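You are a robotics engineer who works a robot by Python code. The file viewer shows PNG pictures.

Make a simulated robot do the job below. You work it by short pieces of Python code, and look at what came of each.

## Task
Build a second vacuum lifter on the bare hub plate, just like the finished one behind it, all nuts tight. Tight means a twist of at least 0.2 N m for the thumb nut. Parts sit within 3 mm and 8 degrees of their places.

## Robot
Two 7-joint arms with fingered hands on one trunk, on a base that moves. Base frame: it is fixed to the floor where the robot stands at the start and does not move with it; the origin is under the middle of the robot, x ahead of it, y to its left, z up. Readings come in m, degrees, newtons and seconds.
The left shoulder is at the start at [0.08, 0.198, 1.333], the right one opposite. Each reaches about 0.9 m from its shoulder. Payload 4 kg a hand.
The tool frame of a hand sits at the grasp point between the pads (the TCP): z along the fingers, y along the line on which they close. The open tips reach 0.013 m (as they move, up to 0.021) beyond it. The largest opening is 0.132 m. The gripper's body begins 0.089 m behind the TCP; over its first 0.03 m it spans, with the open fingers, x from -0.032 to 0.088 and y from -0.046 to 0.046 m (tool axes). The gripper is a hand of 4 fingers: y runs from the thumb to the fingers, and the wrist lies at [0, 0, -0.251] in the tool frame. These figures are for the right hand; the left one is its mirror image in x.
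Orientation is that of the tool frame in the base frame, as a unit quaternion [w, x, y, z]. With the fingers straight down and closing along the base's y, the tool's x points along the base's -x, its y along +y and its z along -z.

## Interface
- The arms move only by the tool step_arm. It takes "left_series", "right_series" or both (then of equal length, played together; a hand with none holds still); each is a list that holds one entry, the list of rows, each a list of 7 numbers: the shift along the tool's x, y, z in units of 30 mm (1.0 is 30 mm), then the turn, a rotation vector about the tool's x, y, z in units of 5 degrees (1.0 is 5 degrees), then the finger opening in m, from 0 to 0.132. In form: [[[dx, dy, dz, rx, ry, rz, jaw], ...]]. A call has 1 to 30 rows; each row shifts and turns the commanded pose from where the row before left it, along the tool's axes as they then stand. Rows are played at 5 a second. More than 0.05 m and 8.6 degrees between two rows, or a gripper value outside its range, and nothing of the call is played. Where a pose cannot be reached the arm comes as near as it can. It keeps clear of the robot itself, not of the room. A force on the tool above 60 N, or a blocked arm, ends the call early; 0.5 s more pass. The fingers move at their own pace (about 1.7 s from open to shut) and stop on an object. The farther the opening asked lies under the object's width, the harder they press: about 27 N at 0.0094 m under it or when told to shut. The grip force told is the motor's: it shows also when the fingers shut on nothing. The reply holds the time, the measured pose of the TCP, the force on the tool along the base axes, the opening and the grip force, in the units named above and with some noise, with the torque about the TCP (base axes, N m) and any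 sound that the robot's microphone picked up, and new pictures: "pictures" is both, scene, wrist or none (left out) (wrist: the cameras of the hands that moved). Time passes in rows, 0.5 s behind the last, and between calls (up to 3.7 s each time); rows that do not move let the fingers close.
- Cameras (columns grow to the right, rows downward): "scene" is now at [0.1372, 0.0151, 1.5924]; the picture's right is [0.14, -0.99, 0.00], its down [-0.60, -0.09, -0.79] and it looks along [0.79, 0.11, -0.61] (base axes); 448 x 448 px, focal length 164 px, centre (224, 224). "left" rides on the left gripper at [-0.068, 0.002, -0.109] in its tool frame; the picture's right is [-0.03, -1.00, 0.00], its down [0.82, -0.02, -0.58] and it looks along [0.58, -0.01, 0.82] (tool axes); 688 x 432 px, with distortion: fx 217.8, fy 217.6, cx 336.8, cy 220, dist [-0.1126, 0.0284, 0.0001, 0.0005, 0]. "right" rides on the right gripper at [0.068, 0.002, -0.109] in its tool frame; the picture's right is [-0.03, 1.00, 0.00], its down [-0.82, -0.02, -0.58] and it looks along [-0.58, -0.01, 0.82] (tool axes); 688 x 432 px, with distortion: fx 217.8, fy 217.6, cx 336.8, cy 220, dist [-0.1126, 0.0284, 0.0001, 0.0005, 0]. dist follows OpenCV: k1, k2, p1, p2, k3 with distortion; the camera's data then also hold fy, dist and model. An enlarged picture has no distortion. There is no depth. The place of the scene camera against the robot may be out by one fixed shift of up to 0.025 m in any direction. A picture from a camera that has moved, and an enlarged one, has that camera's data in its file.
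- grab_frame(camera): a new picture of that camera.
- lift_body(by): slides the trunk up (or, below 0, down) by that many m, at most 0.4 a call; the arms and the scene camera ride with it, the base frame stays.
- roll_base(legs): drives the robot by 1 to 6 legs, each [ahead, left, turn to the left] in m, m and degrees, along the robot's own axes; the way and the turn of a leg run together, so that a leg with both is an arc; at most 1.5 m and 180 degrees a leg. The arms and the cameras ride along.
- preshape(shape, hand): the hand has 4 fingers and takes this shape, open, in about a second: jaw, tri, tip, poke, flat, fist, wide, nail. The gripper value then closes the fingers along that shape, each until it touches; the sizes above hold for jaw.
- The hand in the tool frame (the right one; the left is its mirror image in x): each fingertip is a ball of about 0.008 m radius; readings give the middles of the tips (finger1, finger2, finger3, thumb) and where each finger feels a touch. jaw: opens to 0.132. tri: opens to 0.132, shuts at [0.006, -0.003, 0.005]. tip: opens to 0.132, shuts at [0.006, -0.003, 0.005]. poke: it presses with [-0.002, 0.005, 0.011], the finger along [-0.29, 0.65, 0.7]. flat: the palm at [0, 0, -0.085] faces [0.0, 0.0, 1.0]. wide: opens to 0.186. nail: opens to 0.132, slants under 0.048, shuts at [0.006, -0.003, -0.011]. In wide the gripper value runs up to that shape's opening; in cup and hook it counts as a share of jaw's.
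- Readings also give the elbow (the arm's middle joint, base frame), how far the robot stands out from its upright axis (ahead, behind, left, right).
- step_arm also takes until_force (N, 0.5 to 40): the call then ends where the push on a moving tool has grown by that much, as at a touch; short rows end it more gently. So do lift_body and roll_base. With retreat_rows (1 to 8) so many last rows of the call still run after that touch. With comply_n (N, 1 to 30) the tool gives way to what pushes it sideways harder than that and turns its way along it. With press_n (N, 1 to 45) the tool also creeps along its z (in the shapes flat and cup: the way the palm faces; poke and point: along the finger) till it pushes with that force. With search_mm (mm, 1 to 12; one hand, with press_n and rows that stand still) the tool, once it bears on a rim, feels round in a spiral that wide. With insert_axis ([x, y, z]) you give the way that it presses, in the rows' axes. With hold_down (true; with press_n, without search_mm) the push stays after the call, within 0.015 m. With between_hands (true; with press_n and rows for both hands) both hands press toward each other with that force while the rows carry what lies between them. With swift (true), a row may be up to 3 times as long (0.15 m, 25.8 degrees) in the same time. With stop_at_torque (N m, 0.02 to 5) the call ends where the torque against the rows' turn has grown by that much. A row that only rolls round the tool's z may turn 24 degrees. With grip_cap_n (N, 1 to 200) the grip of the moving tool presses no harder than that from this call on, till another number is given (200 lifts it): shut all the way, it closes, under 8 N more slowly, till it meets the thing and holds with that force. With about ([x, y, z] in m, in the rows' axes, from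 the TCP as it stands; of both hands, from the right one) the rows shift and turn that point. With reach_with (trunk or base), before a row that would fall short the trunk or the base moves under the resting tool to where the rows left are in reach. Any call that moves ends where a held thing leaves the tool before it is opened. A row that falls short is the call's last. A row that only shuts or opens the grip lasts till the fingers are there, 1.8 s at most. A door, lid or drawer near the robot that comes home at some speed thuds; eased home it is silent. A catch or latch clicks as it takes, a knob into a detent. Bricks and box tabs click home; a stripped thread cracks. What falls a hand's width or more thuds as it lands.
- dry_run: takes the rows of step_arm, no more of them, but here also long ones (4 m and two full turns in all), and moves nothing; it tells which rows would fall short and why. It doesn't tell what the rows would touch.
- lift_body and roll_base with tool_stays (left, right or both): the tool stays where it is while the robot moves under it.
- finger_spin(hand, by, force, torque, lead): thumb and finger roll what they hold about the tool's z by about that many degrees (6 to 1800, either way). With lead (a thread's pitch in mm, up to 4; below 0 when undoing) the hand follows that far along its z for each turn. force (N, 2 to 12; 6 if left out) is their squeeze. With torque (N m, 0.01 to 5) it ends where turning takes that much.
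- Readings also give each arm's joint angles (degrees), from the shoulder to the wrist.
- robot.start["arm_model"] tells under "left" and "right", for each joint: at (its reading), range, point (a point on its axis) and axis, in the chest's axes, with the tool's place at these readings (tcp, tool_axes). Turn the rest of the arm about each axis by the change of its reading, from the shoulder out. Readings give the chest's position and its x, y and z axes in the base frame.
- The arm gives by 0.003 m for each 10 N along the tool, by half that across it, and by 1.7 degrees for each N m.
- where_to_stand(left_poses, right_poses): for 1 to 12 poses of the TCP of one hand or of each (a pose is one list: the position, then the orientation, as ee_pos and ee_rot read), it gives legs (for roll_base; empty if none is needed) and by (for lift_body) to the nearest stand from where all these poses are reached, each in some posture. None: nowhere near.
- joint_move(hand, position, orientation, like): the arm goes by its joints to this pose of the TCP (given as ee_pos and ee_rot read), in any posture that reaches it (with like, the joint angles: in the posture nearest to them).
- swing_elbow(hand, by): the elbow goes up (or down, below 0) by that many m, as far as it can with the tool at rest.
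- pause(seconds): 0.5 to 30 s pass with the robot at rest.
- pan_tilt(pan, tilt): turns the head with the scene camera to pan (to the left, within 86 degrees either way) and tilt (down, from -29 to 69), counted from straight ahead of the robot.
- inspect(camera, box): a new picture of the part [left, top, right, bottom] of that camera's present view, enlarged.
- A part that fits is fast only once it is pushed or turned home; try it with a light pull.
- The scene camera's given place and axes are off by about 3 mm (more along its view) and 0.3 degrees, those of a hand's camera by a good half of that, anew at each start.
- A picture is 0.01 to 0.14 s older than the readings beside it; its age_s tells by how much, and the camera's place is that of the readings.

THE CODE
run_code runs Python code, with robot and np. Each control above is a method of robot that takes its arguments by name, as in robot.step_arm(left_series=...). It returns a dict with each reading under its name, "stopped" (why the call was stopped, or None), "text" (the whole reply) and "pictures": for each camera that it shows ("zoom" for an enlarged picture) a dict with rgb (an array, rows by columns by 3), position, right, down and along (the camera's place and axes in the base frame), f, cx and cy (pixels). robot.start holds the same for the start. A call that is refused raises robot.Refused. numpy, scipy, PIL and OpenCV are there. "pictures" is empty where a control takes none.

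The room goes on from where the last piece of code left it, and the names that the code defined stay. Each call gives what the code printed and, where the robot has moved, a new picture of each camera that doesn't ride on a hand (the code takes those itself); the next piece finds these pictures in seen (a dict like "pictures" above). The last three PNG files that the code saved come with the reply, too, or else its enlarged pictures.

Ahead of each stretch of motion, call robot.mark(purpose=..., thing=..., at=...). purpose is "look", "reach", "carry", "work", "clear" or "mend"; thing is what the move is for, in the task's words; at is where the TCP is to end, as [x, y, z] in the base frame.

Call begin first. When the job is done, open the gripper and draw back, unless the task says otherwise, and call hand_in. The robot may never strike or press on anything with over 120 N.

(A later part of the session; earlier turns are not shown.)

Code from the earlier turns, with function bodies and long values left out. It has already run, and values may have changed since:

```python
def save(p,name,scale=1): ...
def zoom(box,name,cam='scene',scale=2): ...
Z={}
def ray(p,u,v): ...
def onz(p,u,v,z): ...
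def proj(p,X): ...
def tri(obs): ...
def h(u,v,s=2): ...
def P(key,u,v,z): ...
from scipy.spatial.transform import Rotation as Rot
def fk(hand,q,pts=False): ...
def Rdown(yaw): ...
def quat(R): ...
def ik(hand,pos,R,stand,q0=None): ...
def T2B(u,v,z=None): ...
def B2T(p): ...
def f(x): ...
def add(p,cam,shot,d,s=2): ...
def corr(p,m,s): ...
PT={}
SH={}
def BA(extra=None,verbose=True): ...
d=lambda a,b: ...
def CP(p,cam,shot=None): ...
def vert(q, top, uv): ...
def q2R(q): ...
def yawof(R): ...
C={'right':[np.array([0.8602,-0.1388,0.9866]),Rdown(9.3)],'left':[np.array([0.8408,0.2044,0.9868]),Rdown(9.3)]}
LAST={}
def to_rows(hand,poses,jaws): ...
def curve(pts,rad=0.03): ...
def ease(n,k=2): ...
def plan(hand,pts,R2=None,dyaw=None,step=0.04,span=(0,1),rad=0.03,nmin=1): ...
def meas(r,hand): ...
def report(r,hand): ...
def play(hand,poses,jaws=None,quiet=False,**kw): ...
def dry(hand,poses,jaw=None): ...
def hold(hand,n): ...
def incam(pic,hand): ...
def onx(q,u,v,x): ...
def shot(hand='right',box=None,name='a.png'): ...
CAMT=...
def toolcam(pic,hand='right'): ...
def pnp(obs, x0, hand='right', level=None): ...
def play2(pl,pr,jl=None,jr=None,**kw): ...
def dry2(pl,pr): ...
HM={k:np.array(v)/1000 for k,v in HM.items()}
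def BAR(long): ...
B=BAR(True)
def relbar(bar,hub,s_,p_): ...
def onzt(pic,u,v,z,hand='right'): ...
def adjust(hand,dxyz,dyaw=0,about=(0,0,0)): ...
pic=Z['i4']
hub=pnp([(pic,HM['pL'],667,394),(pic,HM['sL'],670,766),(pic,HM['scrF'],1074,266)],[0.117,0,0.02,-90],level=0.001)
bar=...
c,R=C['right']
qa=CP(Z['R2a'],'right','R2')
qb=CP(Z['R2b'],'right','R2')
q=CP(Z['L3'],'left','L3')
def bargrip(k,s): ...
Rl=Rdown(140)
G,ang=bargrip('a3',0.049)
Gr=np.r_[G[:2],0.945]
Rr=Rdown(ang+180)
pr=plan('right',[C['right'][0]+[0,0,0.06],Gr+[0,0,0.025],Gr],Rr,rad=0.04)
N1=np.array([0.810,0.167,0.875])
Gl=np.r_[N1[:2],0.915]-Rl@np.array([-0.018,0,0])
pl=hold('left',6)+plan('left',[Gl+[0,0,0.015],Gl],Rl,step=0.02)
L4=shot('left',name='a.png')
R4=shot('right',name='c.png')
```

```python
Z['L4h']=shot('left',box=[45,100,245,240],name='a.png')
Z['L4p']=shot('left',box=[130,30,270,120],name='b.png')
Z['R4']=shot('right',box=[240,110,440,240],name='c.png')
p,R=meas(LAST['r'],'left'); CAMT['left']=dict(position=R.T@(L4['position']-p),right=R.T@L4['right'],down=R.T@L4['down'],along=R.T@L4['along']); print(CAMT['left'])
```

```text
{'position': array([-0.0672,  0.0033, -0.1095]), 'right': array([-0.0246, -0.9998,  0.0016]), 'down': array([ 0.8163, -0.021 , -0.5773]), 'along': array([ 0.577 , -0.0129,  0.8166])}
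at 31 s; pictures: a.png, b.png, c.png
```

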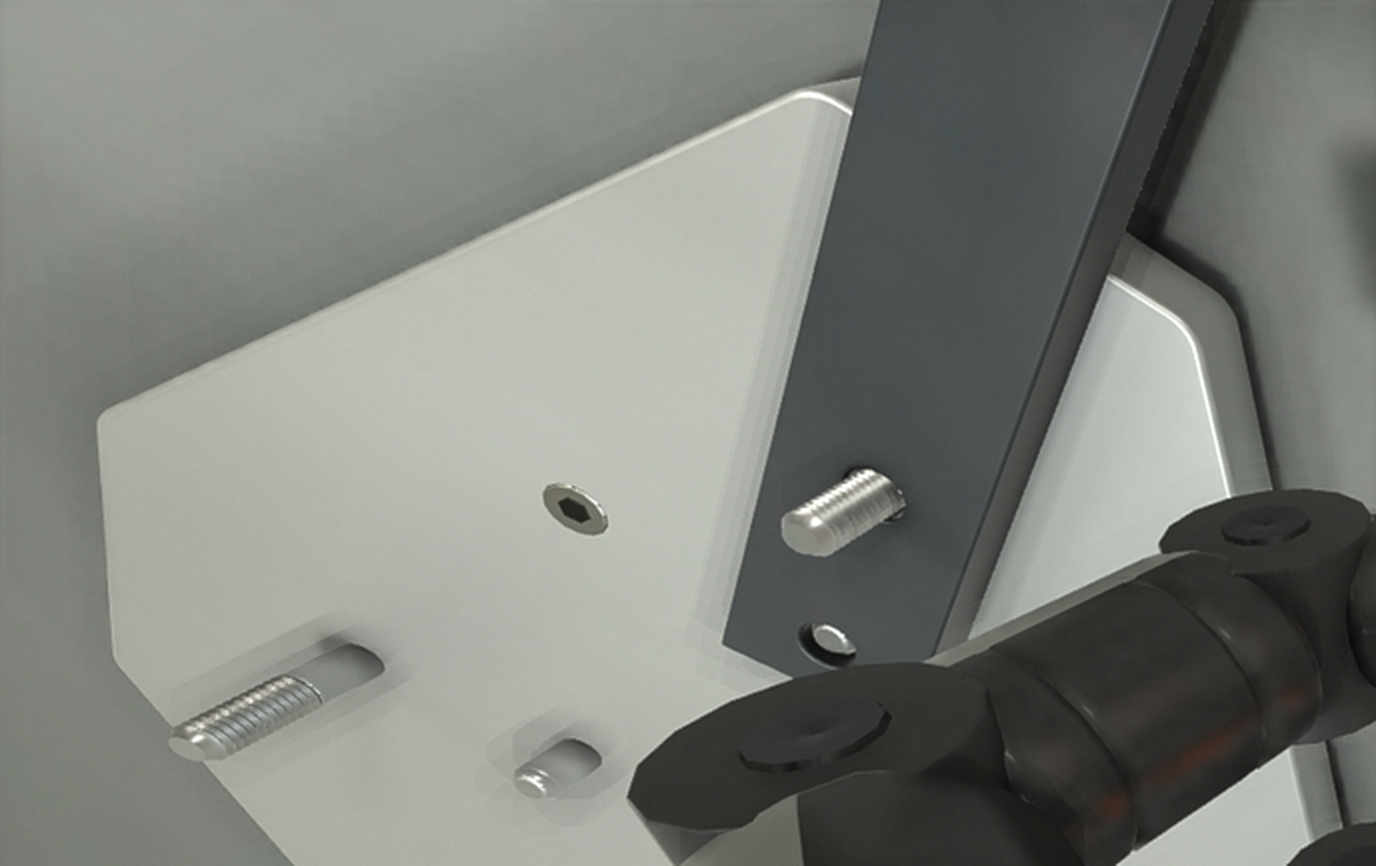

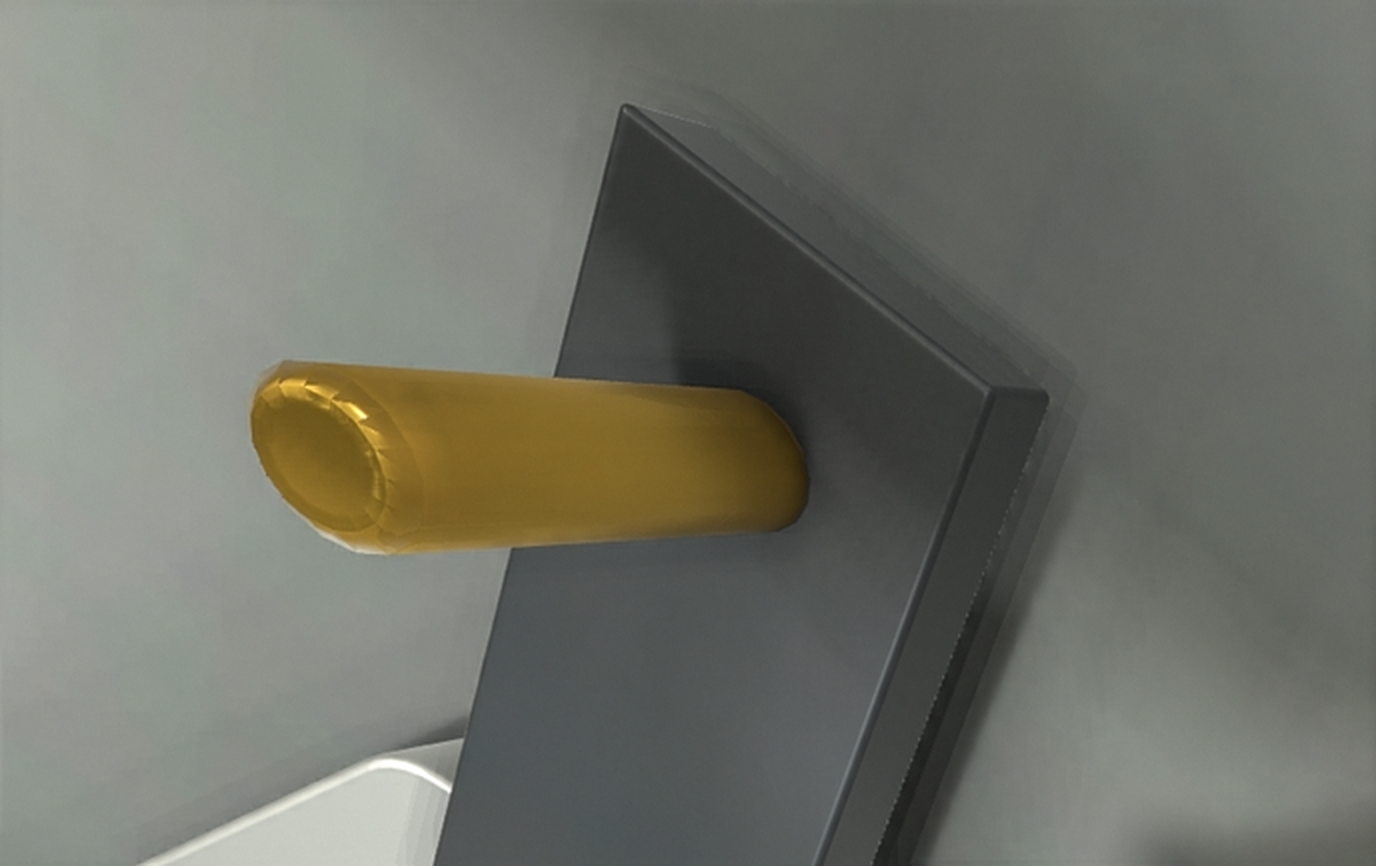

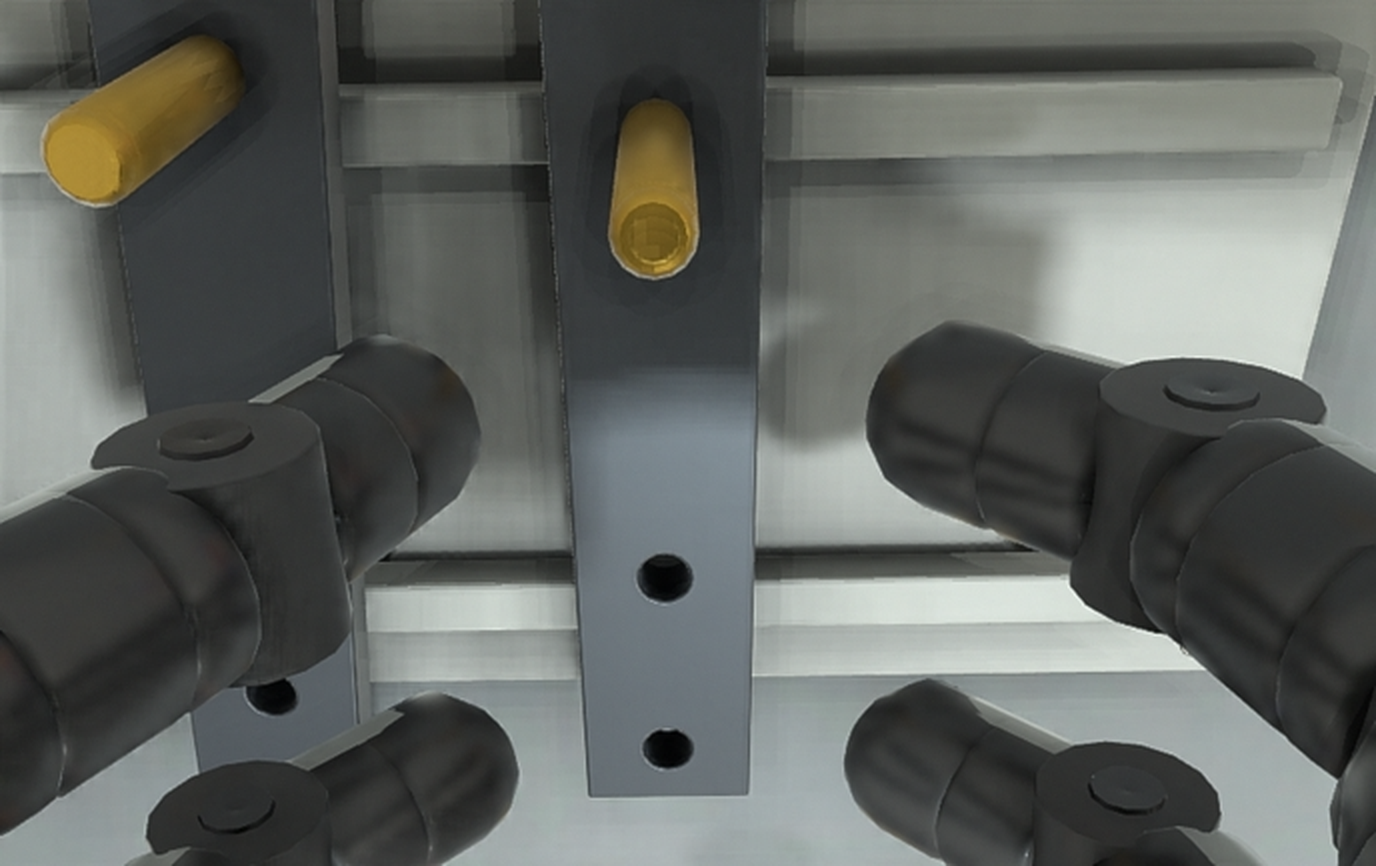

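```python
CAMT['left']['position']=np.array([-0.068,0.002,-0.109])
add(Z['L4h'],'left','L4',dict(scrF=(575,509),sL=(799,538),sF=(186,747),pF=(529,787),kFL=(97,412),kFR=(115,661),pL=(828,637)))
add(Z['L4'],'left','L4',dict(n1b=(655,357)))
add(Z['L4p'],'left','L4',dict(tL=(314,463)))
add(Z['R4'],'right','R4',dict(a2t=(83,165),a2h2=(272,692)))
add(R4,'right','R4',dict(n2=(707,525),n3=(1134,123),a1t=(302,301)))
add(L4,'left','L4',dict(n2=(540,689)))
def hubcon(X):
    ks=[k for k in HM if k[0]!='k']; A=np.array([X[k] for k in ks]); M=np.array([HM[k] for k in ks])
    a=A-A.mean(0); m=M-M.mean(0); th=np.arctan2((m[:,0]*a[:,1]-m[:,1]*a[:,0]).sum(),(m[:,0]*a[:,0]+m[:,1]*a[:,1]).sum())
    Rz=Rot.from_euler('z',th).as_matrix(); hubcon.out=(A.mean(0)-Rz@M.mean(0),np.degrees(th))
    return np.r_[((a-m@Rz.T)/0.0001).ravel(),(X['n1b'][2]-X['n2'][2])/0.0002,(X['tL'][2]-hubcon.out[0][2]-0.048)/0.0003]
s=BA(hubcon); hubcon(PT); HC,HY=hubcon.out; RH=Rot.from_euler('z',HY,degrees=True).as_matrix(); print(HC,HY)
print({k:(v*1000).round(1) for k,v in SH.items()})
print(PT['n1b'],PT['n2'],PT['n3'],RH.T@(PT['tL']-HC))
hub=pnp([(Z['L4h'],HM[k],*uv) for k,uv in dict(scrF=(575,509),sL=(799,538),sF=(186,747),pF=(529,787),pL=(828,637)).items()]+[(Z['L4p'],np.array([0,0.165,0.048]),314,463)],[0.1,0.1,0.04,-127],'left',level=0.002)
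nut=onzt(Z['L4'],655,357,hub[0][2],'left'); print('nut',nut*1000)
print('tips',onzt(Z['L4'],305,567,-0.011,'left')*1000,onzt(Z['L4'],999,585,-0.011,'left')*1000)
print('nut dia',np.linalg.norm(onzt(Z['L4'],773,348,hub[0][2]+.0005,'left')-onzt(Z['L4'],537,358,hub[0][2]+.0005,'left')), 'vertex dir',onzt(Z['L4'],537,358,hub[0][2],'left')-onzt(Z['L4'],773,348,hub[0][2],'left'))
tp=onzt(Z['L4'],646,236,hub[0][2]+.0003,'left'); print('height',vert(toolcam(Z['L4'],'left'),tp,h(648,208))[2]-hub[0][2])
```

```text
resid S0 kFL [-1.5  0.1]
resid R0 kFL [ 1.5 -0.9]
resid S0 a4c2 [ 1.5 -0.3]
resid L4 scrF [-1.6  0.3]
scene [  0.6   1.3   0.5  -0.9  -2.9   3.1   0.2 -10.3 -17.7]
right [-0.6  1.2  1.4  0.1 -0.7 -0.1]
left [ 2.1 -0.6 -0.7 -0.2 -1.  -3.7]
[ 0.7608 -0.0183  0.8755] 13.346634431010363
{'R0': array([-0.2,  0.2, -0.4,  0.1, -0. , -0.9]), 'R1': array([ 0.2, -0.4, -0.5, -0.3,  0.4,  0.4]), 'S0': array([ 0. , -0.1, -0.1, -0.6,  0.4,  0.7]), 'S1': array([-0. ,  0.1,  0.1,  0.5, -0.3, -1.1]), 'R2': array([ 0.5,  0.3, -0.4,  0.2, -0.5, -0.8]), 'L3': array([0.5, 0.1, 0.1, 0.4, 0.1, 1.8]), 'R3': array([-1. ,  0.4,  1. , -0. ,  0.6,  1.5]), 'L4': array([-0.2, -0.1, -0.1, -0.9,  0. , -1.1]), 'R4': array([ 0.2, -0.4,  0.4,  0.1, -0.1, -0.2])}
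[0.8108 0.1664 0.8746] [ 0.9777 -0.1019  0.8746] [ 0.8582 -0.3214  0.8745] [-0.001  0.164  0.048]
pnp [ 65.84 175.25  43.72] yaw,tilt [-126.19    0.26   -0.12] rms 1.73
nut [-15.1349   0.3991  43.7228]
tips [-17.078   26.8666 -11.    ] [-17.1011 -26.8692 -11.    ]
nut dia 0.02594017477587266 vertex dir [0.0019 0.0258 0.    ]
height 0.011611144332566596
at 31 s; pictures: none, as the robot has not moved
```

```python
PIN={'left':np.array([-0.018,0,0]),'right':np.array([0.018,0,0])}
Rl=C['left'][1]
p,R=adjust('left',Rl@np.array([0.0026,0.0004,0]),-10.8,PIN['left'])
ps=plan('left',[p+[0,0,-0.025],p+[0,0,-0.0595]],R,span=(0,0.6),step=0.008)
r=play('left',ps,until_force=2.5)
Z['n1g']=shot('left',box=[240,110,440,235],name='a.png')
```

```text
t=32.7 left pos [0.8232 0.1533 0.8911] d(mm) [ 0.1  2.2 35.6] yaw 131.84 drot [-0.36  0.04  2.64] F [-0.6, -0.7, 0.7] T [0.01, -0.04, 0.0] open 0.0356 grip 0.0 stopped stopped in row 6 (left hand): the force on the tool changed by as much as was asked; the commanded pose now lies on the row's line, as far along as the tool got
    left_fingertips: [[-0.0182, 0.0258, -0.0109], [0.018, 0.0255, -0.0111], [0.018, -0.0258, -0.011], [-0.0182, -0.0268, -0.0109]]
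    left_touch: [-, -, [0.0244, -0.0628, -0.0375], -]
    left_joint angles: [-5.2, -25.7, 38.3, 96.9, 125.5, 141.2, -16.9]
    left joints allow a turn about the tool's z of: [170.0, -200.0]
    chest position: [0.479, -0.0739, 1.3826]
    stopped in row 6 (left hand): the force on the tool changed by as much as was asked; the commanded pose now lies on the row's line, as far along as the tool got
at 33 s; pictures: scene, a.png
```

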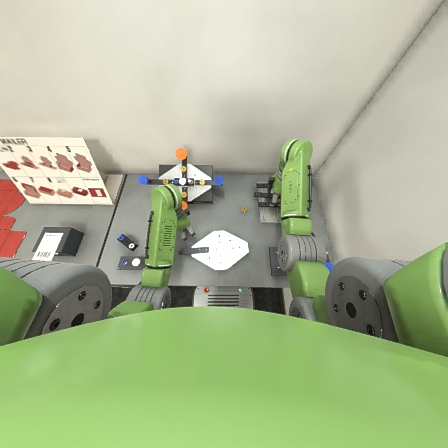

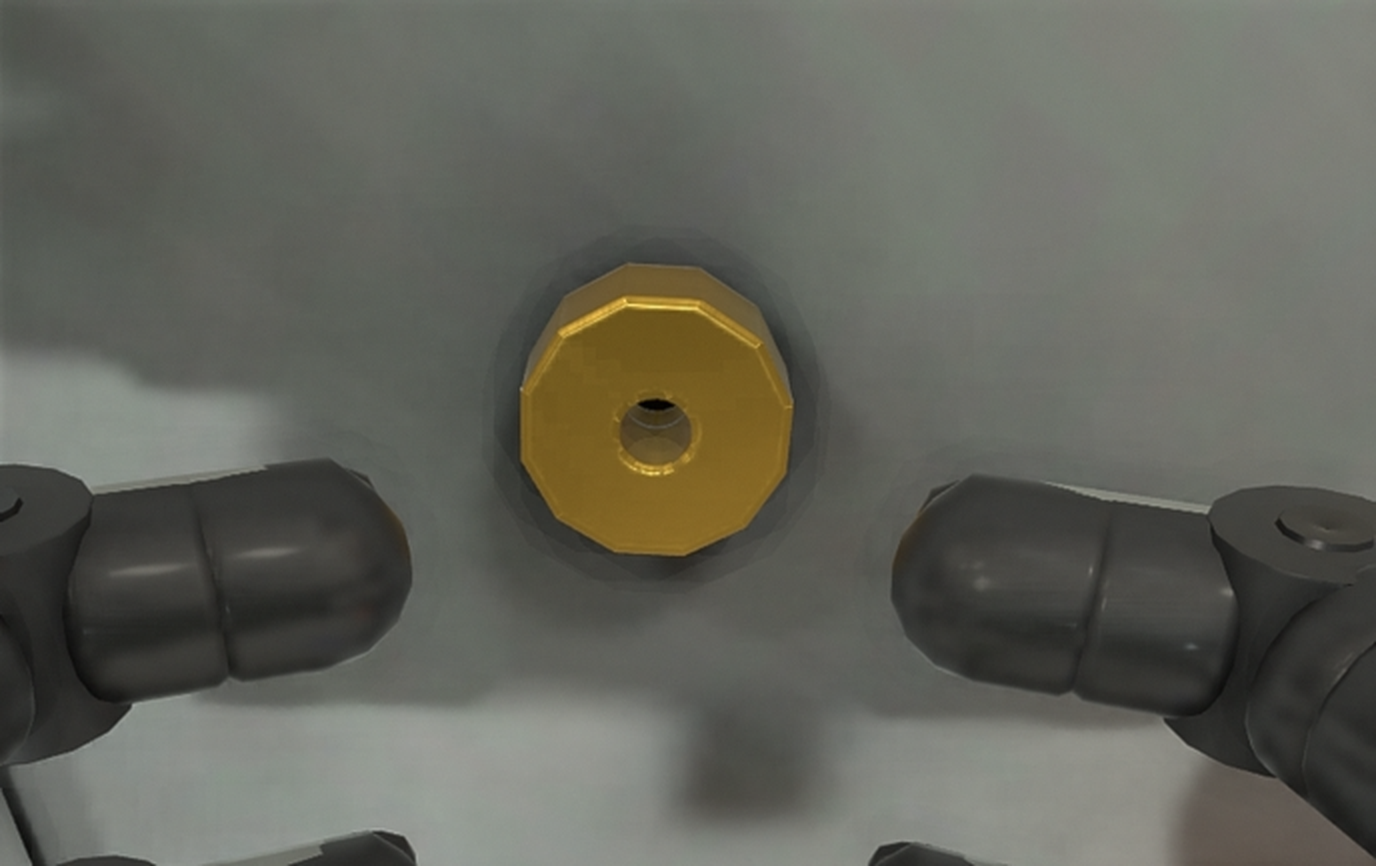

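```python
X,e=tri([(CP(Z['ref'],'scene','S0'),*h(431.5,566)),(CP(Z['R1ref'],'right','R1'),*h(952,203))]); print('cup',X,e); CUPF=X
q=CP(Z['R1ref'],'right','R1'); print('radius',np.linalg.norm(X-q['position'])*128/2/q['f']*np.cos(np.arctan(np.hypot(*((np.array(h(952,203))-[q['cx'],q['cy']])/q['f'])))))
Z['chk']=shot('left',box=[350,190,600,380],name='a.png')
print(proj(CP(Z['chk'],'left'),X)*2)
Z['chks']=zoom([135,140,235,240],'b.png')
```

```text
cup [0.9071 0.1779 0.9427] [0.0004882677309402183, 0.0004882677309403237]
radius 0.02439354624960679
[[673.3579 604.2727]]
at 33 s; pictures: a.png, b.png
```

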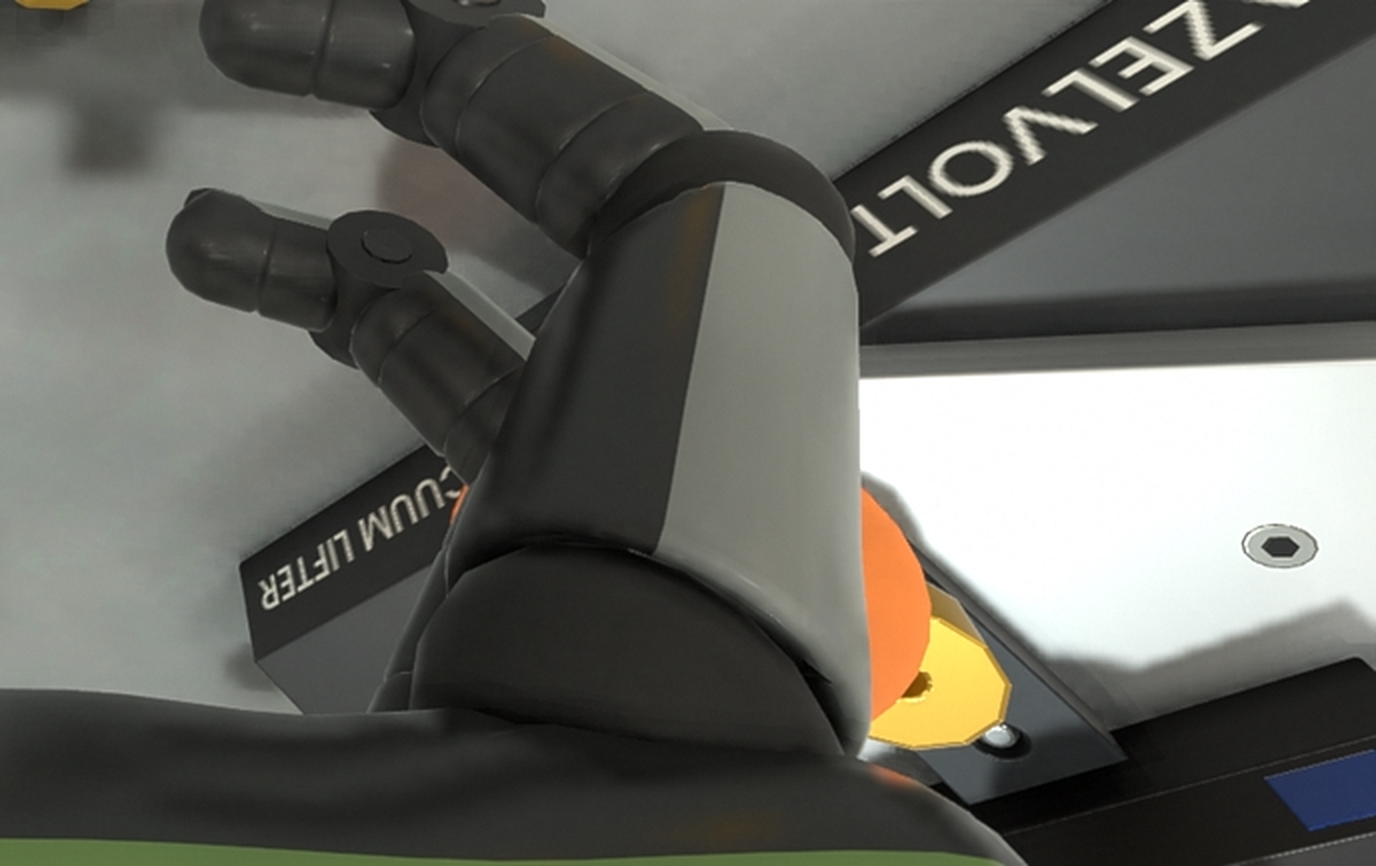

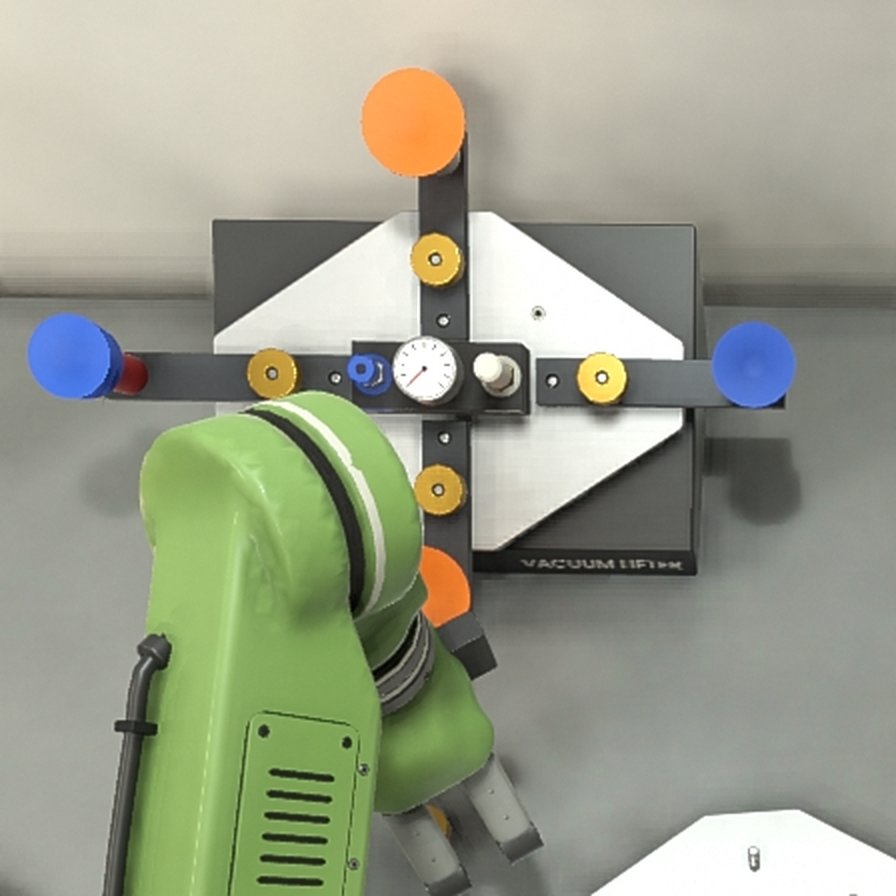

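```python
def nutfit(pic,hand,c,verts):
    # depth from the corner radius 13 mm; returns top centre in the tool frame and the first corner's angle
    from scipy.optimize import brentq
    f=lambda z: np.mean([np.linalg.norm(onzt(pic,*v,z+0.0004,hand)[:2]-onzt(pic,*c,z,hand)[:2]) for v in verts])-0.01297
    z=brentq(f,-0.06,0.12); X=onzt(pic,*c,z,hand)
    an=[np.degrees(np.arctan2(*(onzt(pic,*v,z+0.0004,hand)-X)[[1,0]])) for v in verts]
    a=np.degrees(np.angle(np.mean(np.exp(1j*np.radians(an)*12))))/12
    print('nut top',(X*1000).round(2),'corner angle from tool x',round(a,1)); return X,a
X,a=nutfit(Z['n1g'],'left',(657,434),[(521,388),(793,406),(524,458),(786,470),(617,552),(686,555)])
C['left']=[np.array([0.8232,0.1535,0.8912]),Rdown(131.8)]
print(onzt(Z['n1g'],657,434,0.0185,'left'))
X=onzt(Z['n1g'],657,434,0.0185,'left'); Rl=C['left'][1]
NP=np.array([-0.0177,0,0])
Rn=Rdown(159.2); p=C['left'][0]+Rl@np.r_[X[:2],0]-Rn@NP
robot.mark(purpose='mend',thing='thumb nut',at=[float(p[0]),float(p[1]),0.858])
c=C['left'][0]
ps=plan('left',[c+[-0.003,0,0.006],p+[0,0,0.006]],Rn,rad=0.003,nmin=5)
save_=C['left']; C['left']=[ps[-1][0],ps[-1][1]]; ps+=plan('left',[p+[0,0,-0.0345]],step=0.008); C['left']=save_
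r=play('left',ps,until_force=2.5)
Z['n1g']=shot('left',box=[240,110,440,235],name='a.png')
```

```text
nut top [-17.24  -0.03  16.91] corner angle from tool x -13.5
[-0.0166 -0.      0.0185]
t=36.6 left pos [0.8277 0.1586 0.856 ] d(mm) [-1.  -1.  -0.7] yaw 158.44 drot [-0.23  0.04 -0.76] F [0.3, 0.0, 2.7] T [0.03, -0.03, 0.0] open 0.0362 grip 0.1 stopped stopped in row 14 (left hand): the force on the tool changed by as much as was asked; the commanded pose now lies on the row's line, as far along as the tool got
    left_fingertips: [[-0.0182, 0.0258, -0.0109], [0.018, 0.0255, -0.0111], [0.018, -0.0258, -0.011], [-0.0182, -0.0268, -0.0109]]
    left_touch: [-, -, [0.0182, -0.0221, -0.0021], [-0.0186, -0.0267, -0.0024]]
    left_joint angles: [-4.3, -19.7, 26.9, 98.1, 131.0, 133.5, 14.3]
    left joints allow a turn about the tool's z of: [190.0, -160.0]
    chest position: [0.4792, -0.074, 1.3826]
    stopped in row 14 (left hand): the force on the tool changed by as much as was asked; the commanded pose now lies on the row's line, as far along as the tool got
at 37 s; pictures: scene, a.png
```

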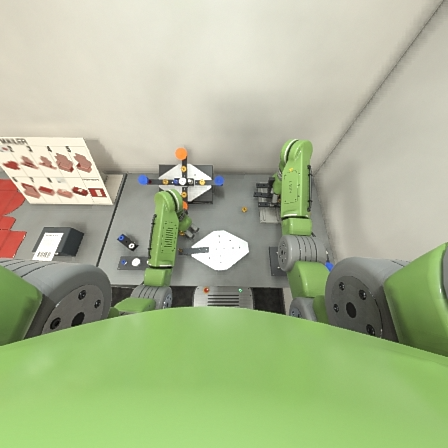

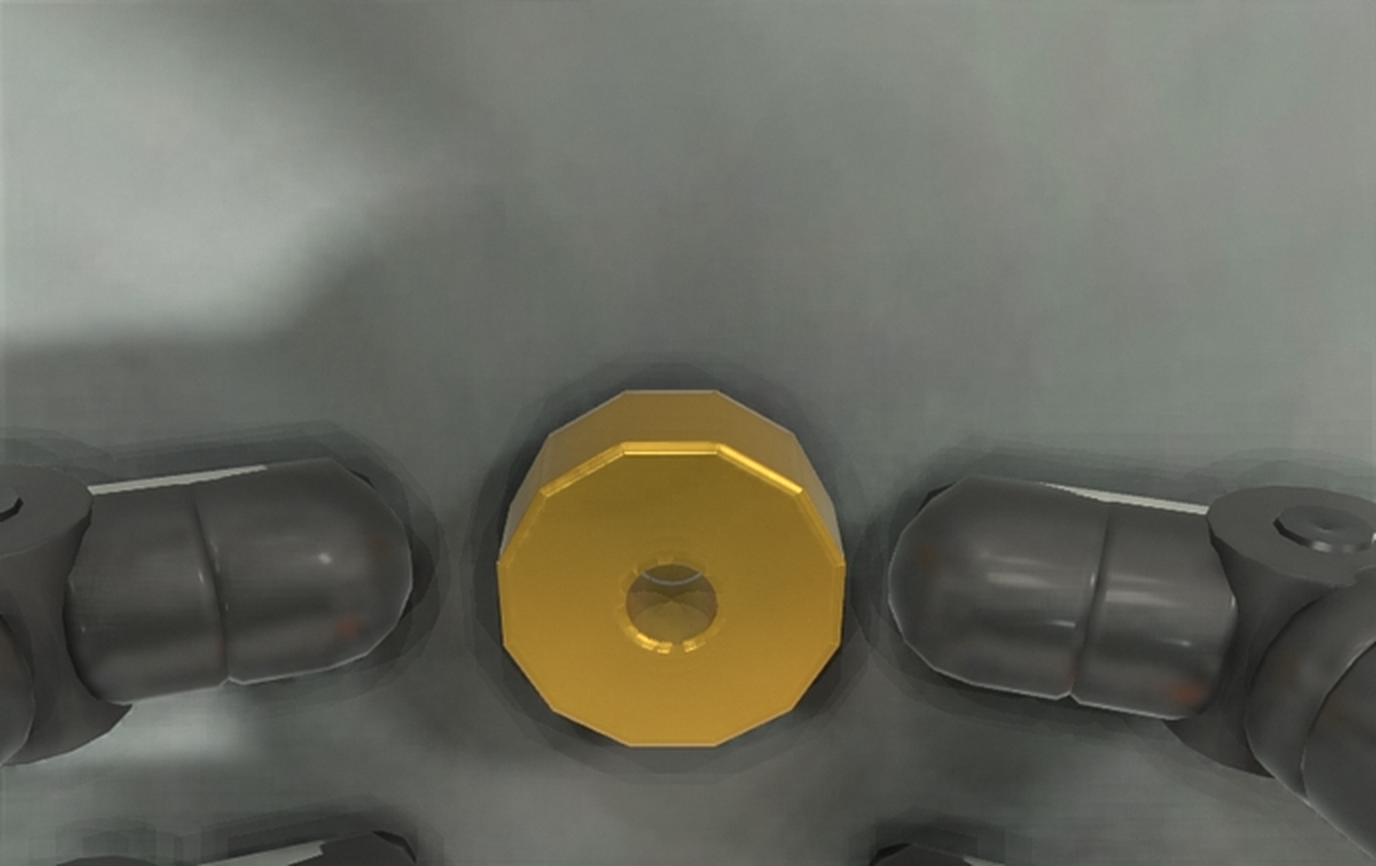

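```python
X,a=nutfit(Z['n1g'],'left',(671,603),[(499,563),(845,566),(503,646),(840,648),(630,745),(715,745)])
C['left']=[np.array([0.8282,0.1591,0.8565]),Rdown(158.7)]
robot.mark(purpose='reach',thing='thumb nut',at=[0.828,0.159,0.858])
p,R=adjust('left',C['left'][1]@np.array([0,-0.0013,0])+[0,0,0.0012])
r=play('left',[(p,R)]*3,[0.037,0.0,0.0],grip_cap_n=9)
Z['n1g']=shot('left',box=[240,110,440,235],name='a.png')
```

```text
nut top [-18.98  -1.36 -18.66] corner angle from tool x 13.4
t=38.3 left pos [0.8292 0.1597 0.8582] d(mm) [ 0.5 -0.6  0.5] yaw 158.55 drot [-0.32  0.18 -0.15] F [-0.3, -0.7, 0.3] T [0.02, 0.03, 0.01] open 0.0142 grip 2.0 stopped None
    left_mean force: [-0.11, 0.18, 0.24]
    left_fingertips: [[-0.0182, 0.0189, -0.0111], [0.0179, 0.0081, -0.0113], [0.0185, -0.0081, -0.0106], [-0.0183, -0.0222, -0.0098]]
    left_joint angles: [-4.2, -19.6, 27.2, 98.1, 130.6, 134.1, 13.7]
    left joints allow a turn about the tool's z of: [190.0, -160.0]
    chest position: [0.4793, -0.0741, 1.3826]
at 38 s; pictures: scene, a.png
```

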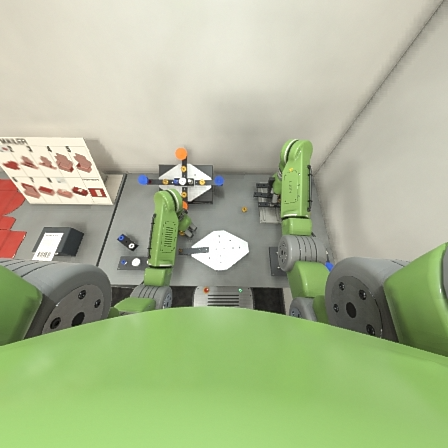

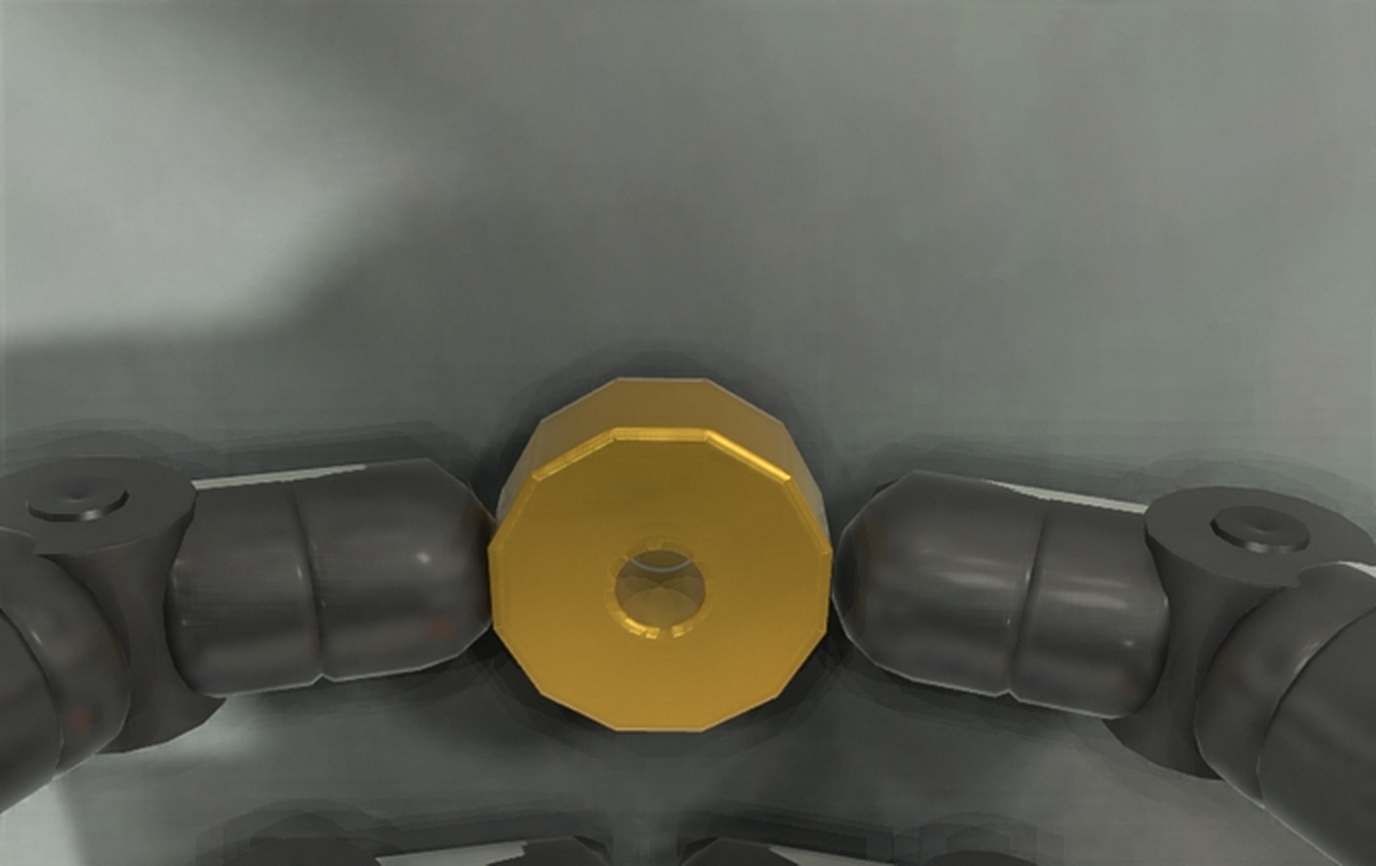

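```python
r=play('left',hold('left',2),0.0)
Z['n1g']=shot('left',box=[240,110,440,235],name='a.png')
```

```text
t=39.0 left pos [0.8292 0.1598 0.8581] d(mm) [ 0.5 -0.5  0.4] yaw 158.55 drot [-0.32  0.18 -0.15] F [0.6, 0.0, -0.3] T [0.01, -0.02, -0.05] open 0.0097 grip 8.9 stopped None
    left_mean force: [-0.02, 0.0, 0.34]
    left_fingertips: [[-0.0173, 0.0173, -0.0115], [0.0181, 0.0066, -0.012], [0.0177, -0.0067, -0.0124], [-0.0186, -0.0174, -0.0111]]
    left_touch: [[-0.0192, 0.0117, -0.0102], -, -, [-0.017, -0.0115, -0.0118]]
    left_joint angles: [-4.1, -19.6, 27.2, 98.1, 130.7, 134.0, 13.8]
    left joints allow a turn about the tool's z of: [190.0, -160.0]
    chest position: [0.4794, -0.074, 1.3826]
at 39 s; pictures: scene, a.png
```

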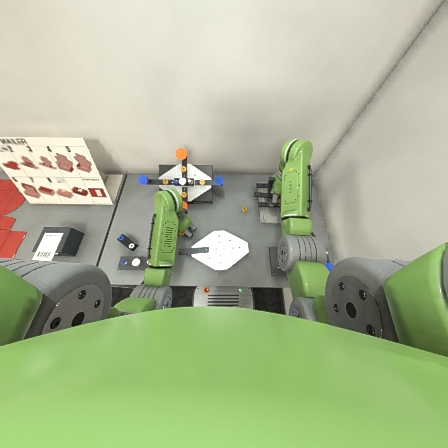

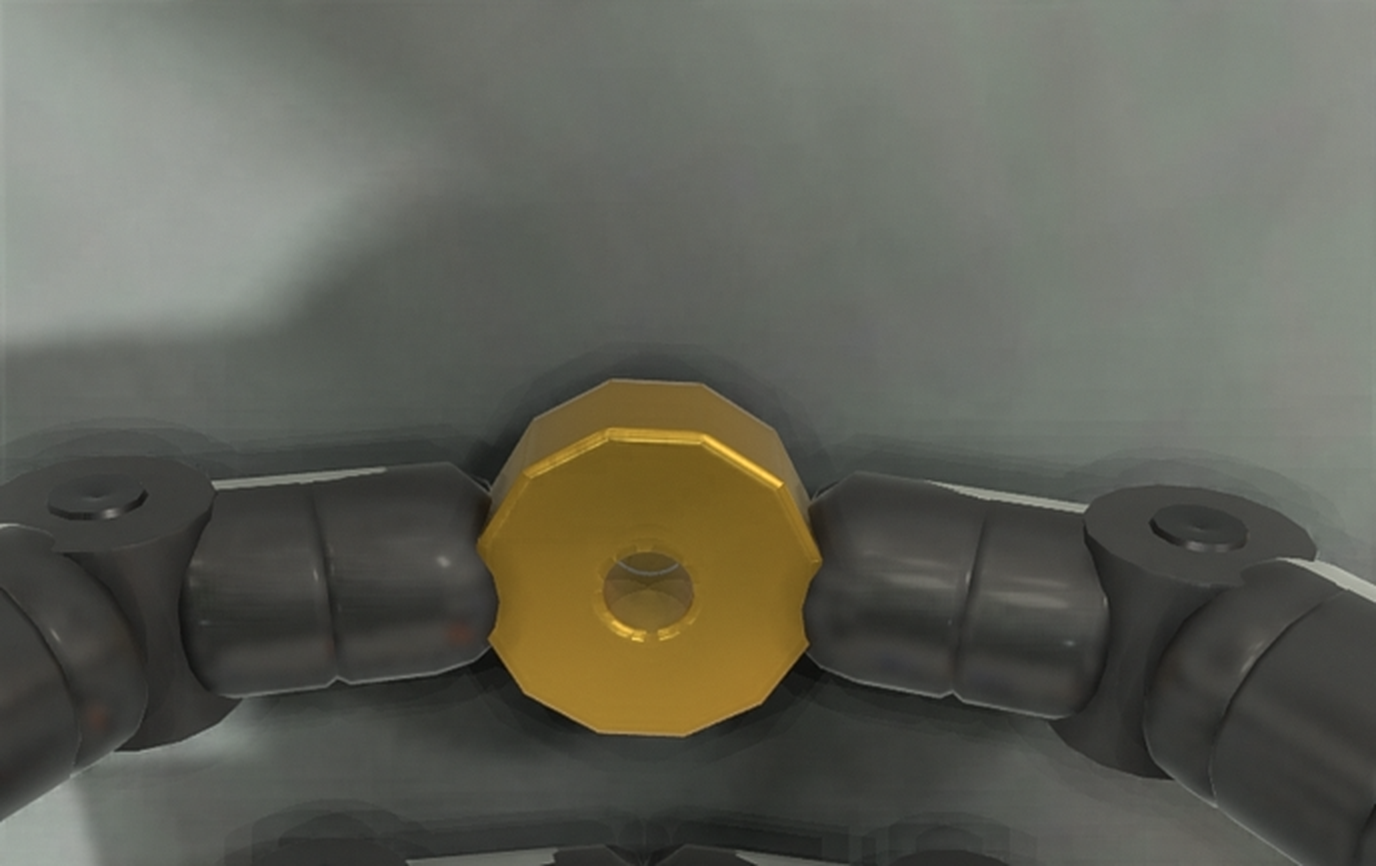

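```python
X,a=nutfit(Z['n1g'],'left',(648,591),[(478,545),(821,561),(489,640),(808,645),(599,733),(686,736)])
Rl=C['left'][1]; sL=HC+RH@HM['sL']
G=sL+[0,0,0.005+0.012]-Rl@X; print(G)
robot.mark(purpose='carry',thing='thumb nut',at=[float(x) for x in G])
c=C['left'][0]
ps=plan('left',[np.r_[c[:2],0.912],np.r_[G[:2],0.912],G],step=0.018,rad=0.025); dry('left',ps)
r=play('left',ps)
L5=shot('left',name='a.png'); Z['L5']=shot('left',box=[240,110,440,235],name='b.png')
```

```text
nut top [-19.13   0.33 -17.22] corner angle from tool x -14.2
[0.7591 0.0578 0.8973]
every row is in reach
t=41.8 left pos [0.7584 0.0597 0.8985] d(mm) [-0.7  1.9  1.2] yaw 158.55 drot [-0.32  0.18 -0.15] F [0.2, 0.1, -0.9] T [-0.03, 0.0, 0.0] open 0.0094 grip 9.5 stopped None
    left_fingertips: [[-0.0173, 0.0173, -0.0115], [0.0181, 0.0066, -0.012], [0.0177, -0.0067, -0.0124], [-0.0186, -0.0174, -0.0111]]
    left_touch: [[-0.0187, 0.0117, -0.0109], -, -, [-0.0182, -0.0126, -0.0112]]
    left_joint angles: [-26.6, -30.3, 29.5, 112.8, 121.4, 146.5, 27.0]
    left joints allow a turn about the tool's z of: [220.0, -150.0]
    chest position: [0.4791, -0.0741, 1.3826]
at 42 s; pictures: scene, a.png, b.png
```

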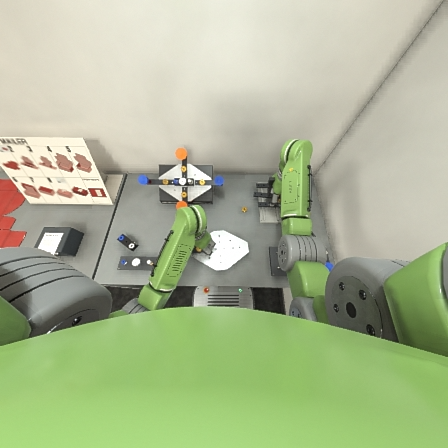

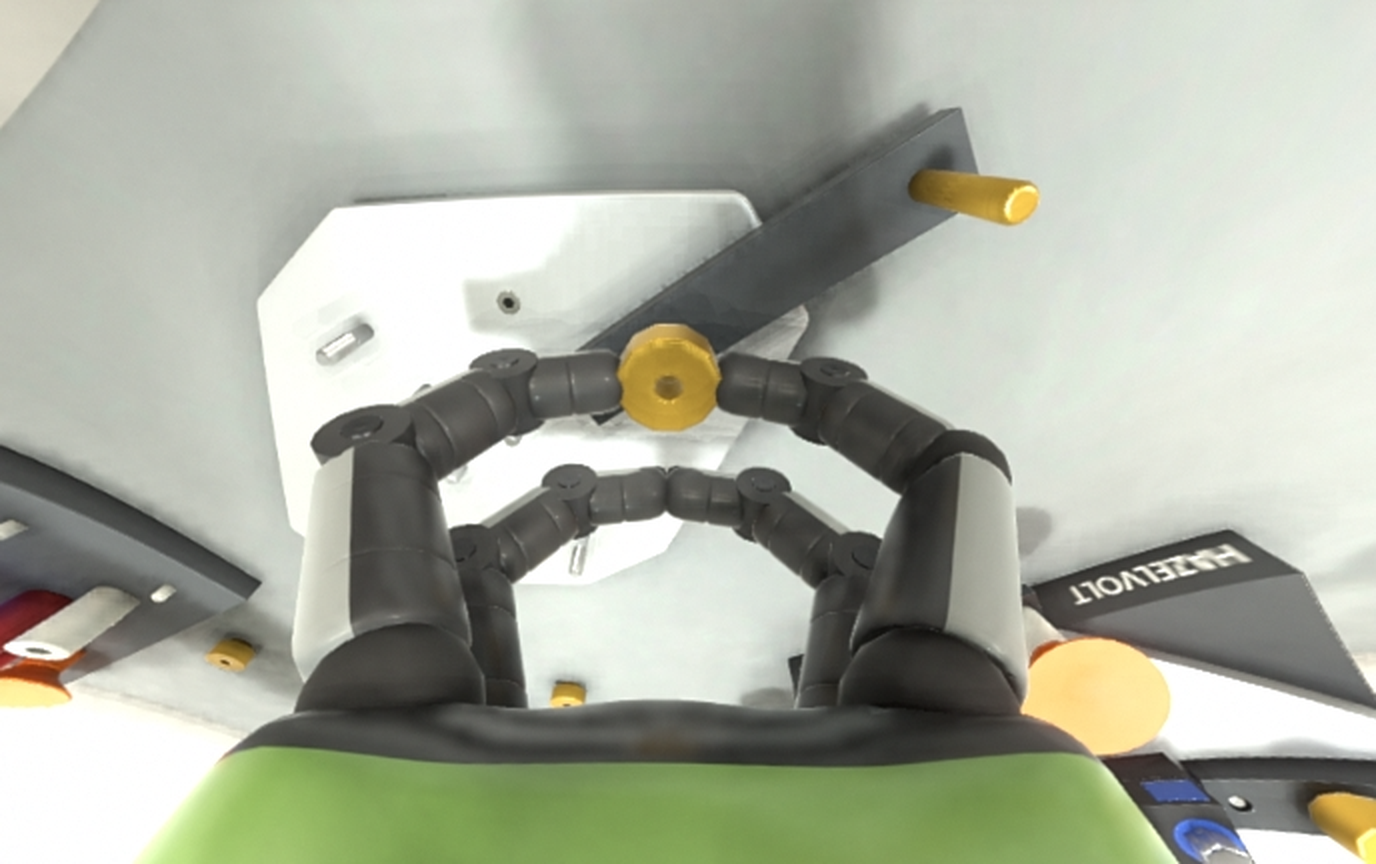

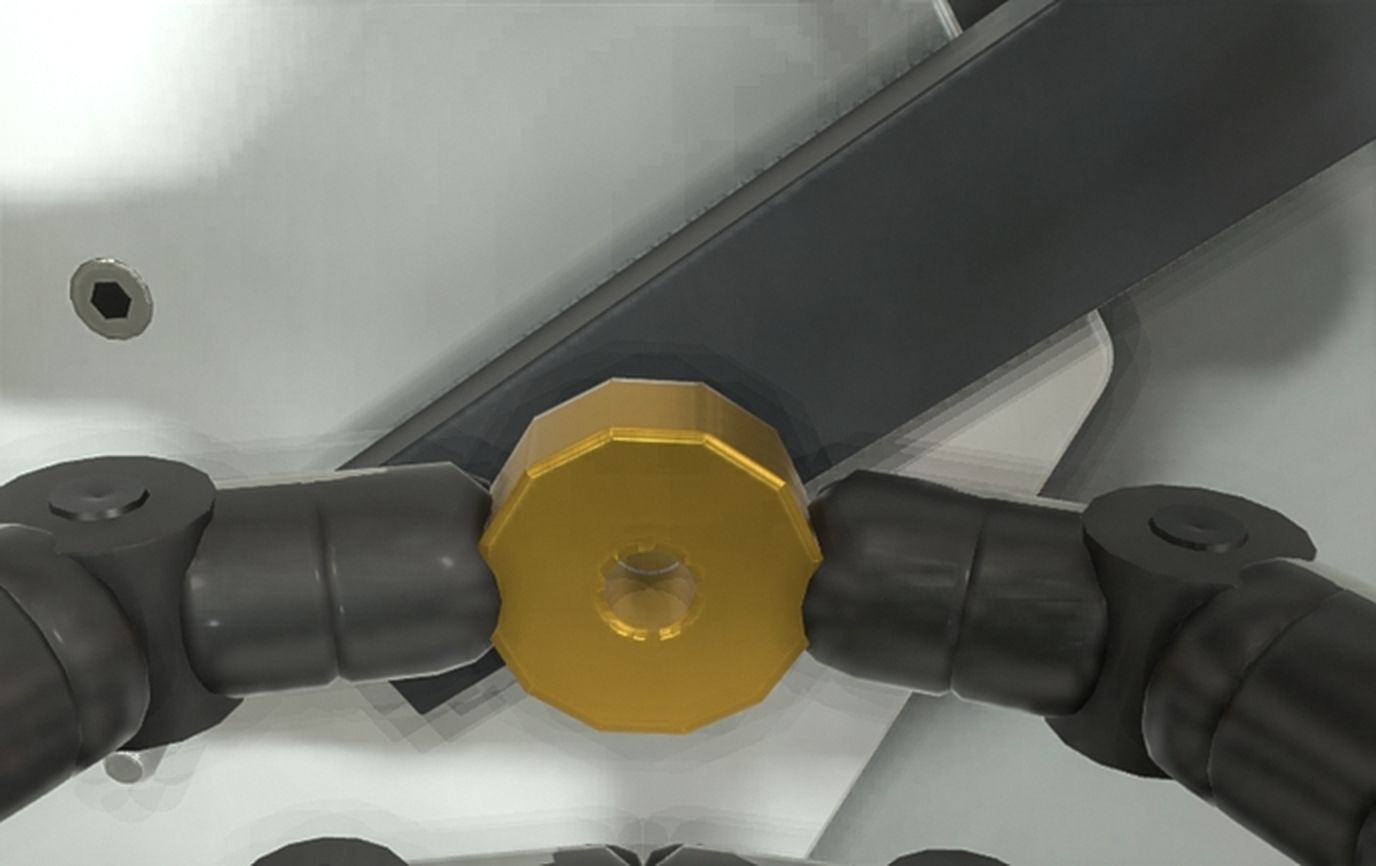

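```python
Z['L5a']=shot('left',box=[115,85,315,210],name='a.png')
Z['L5b']=shot('left',box=[235,235,375,310],name='b.png')
Z['L5c']=shot('left',box=[410,45,550,130],name='c.png')
```

```text
at 42 s; pictures: a.png, b.png, c.png
```

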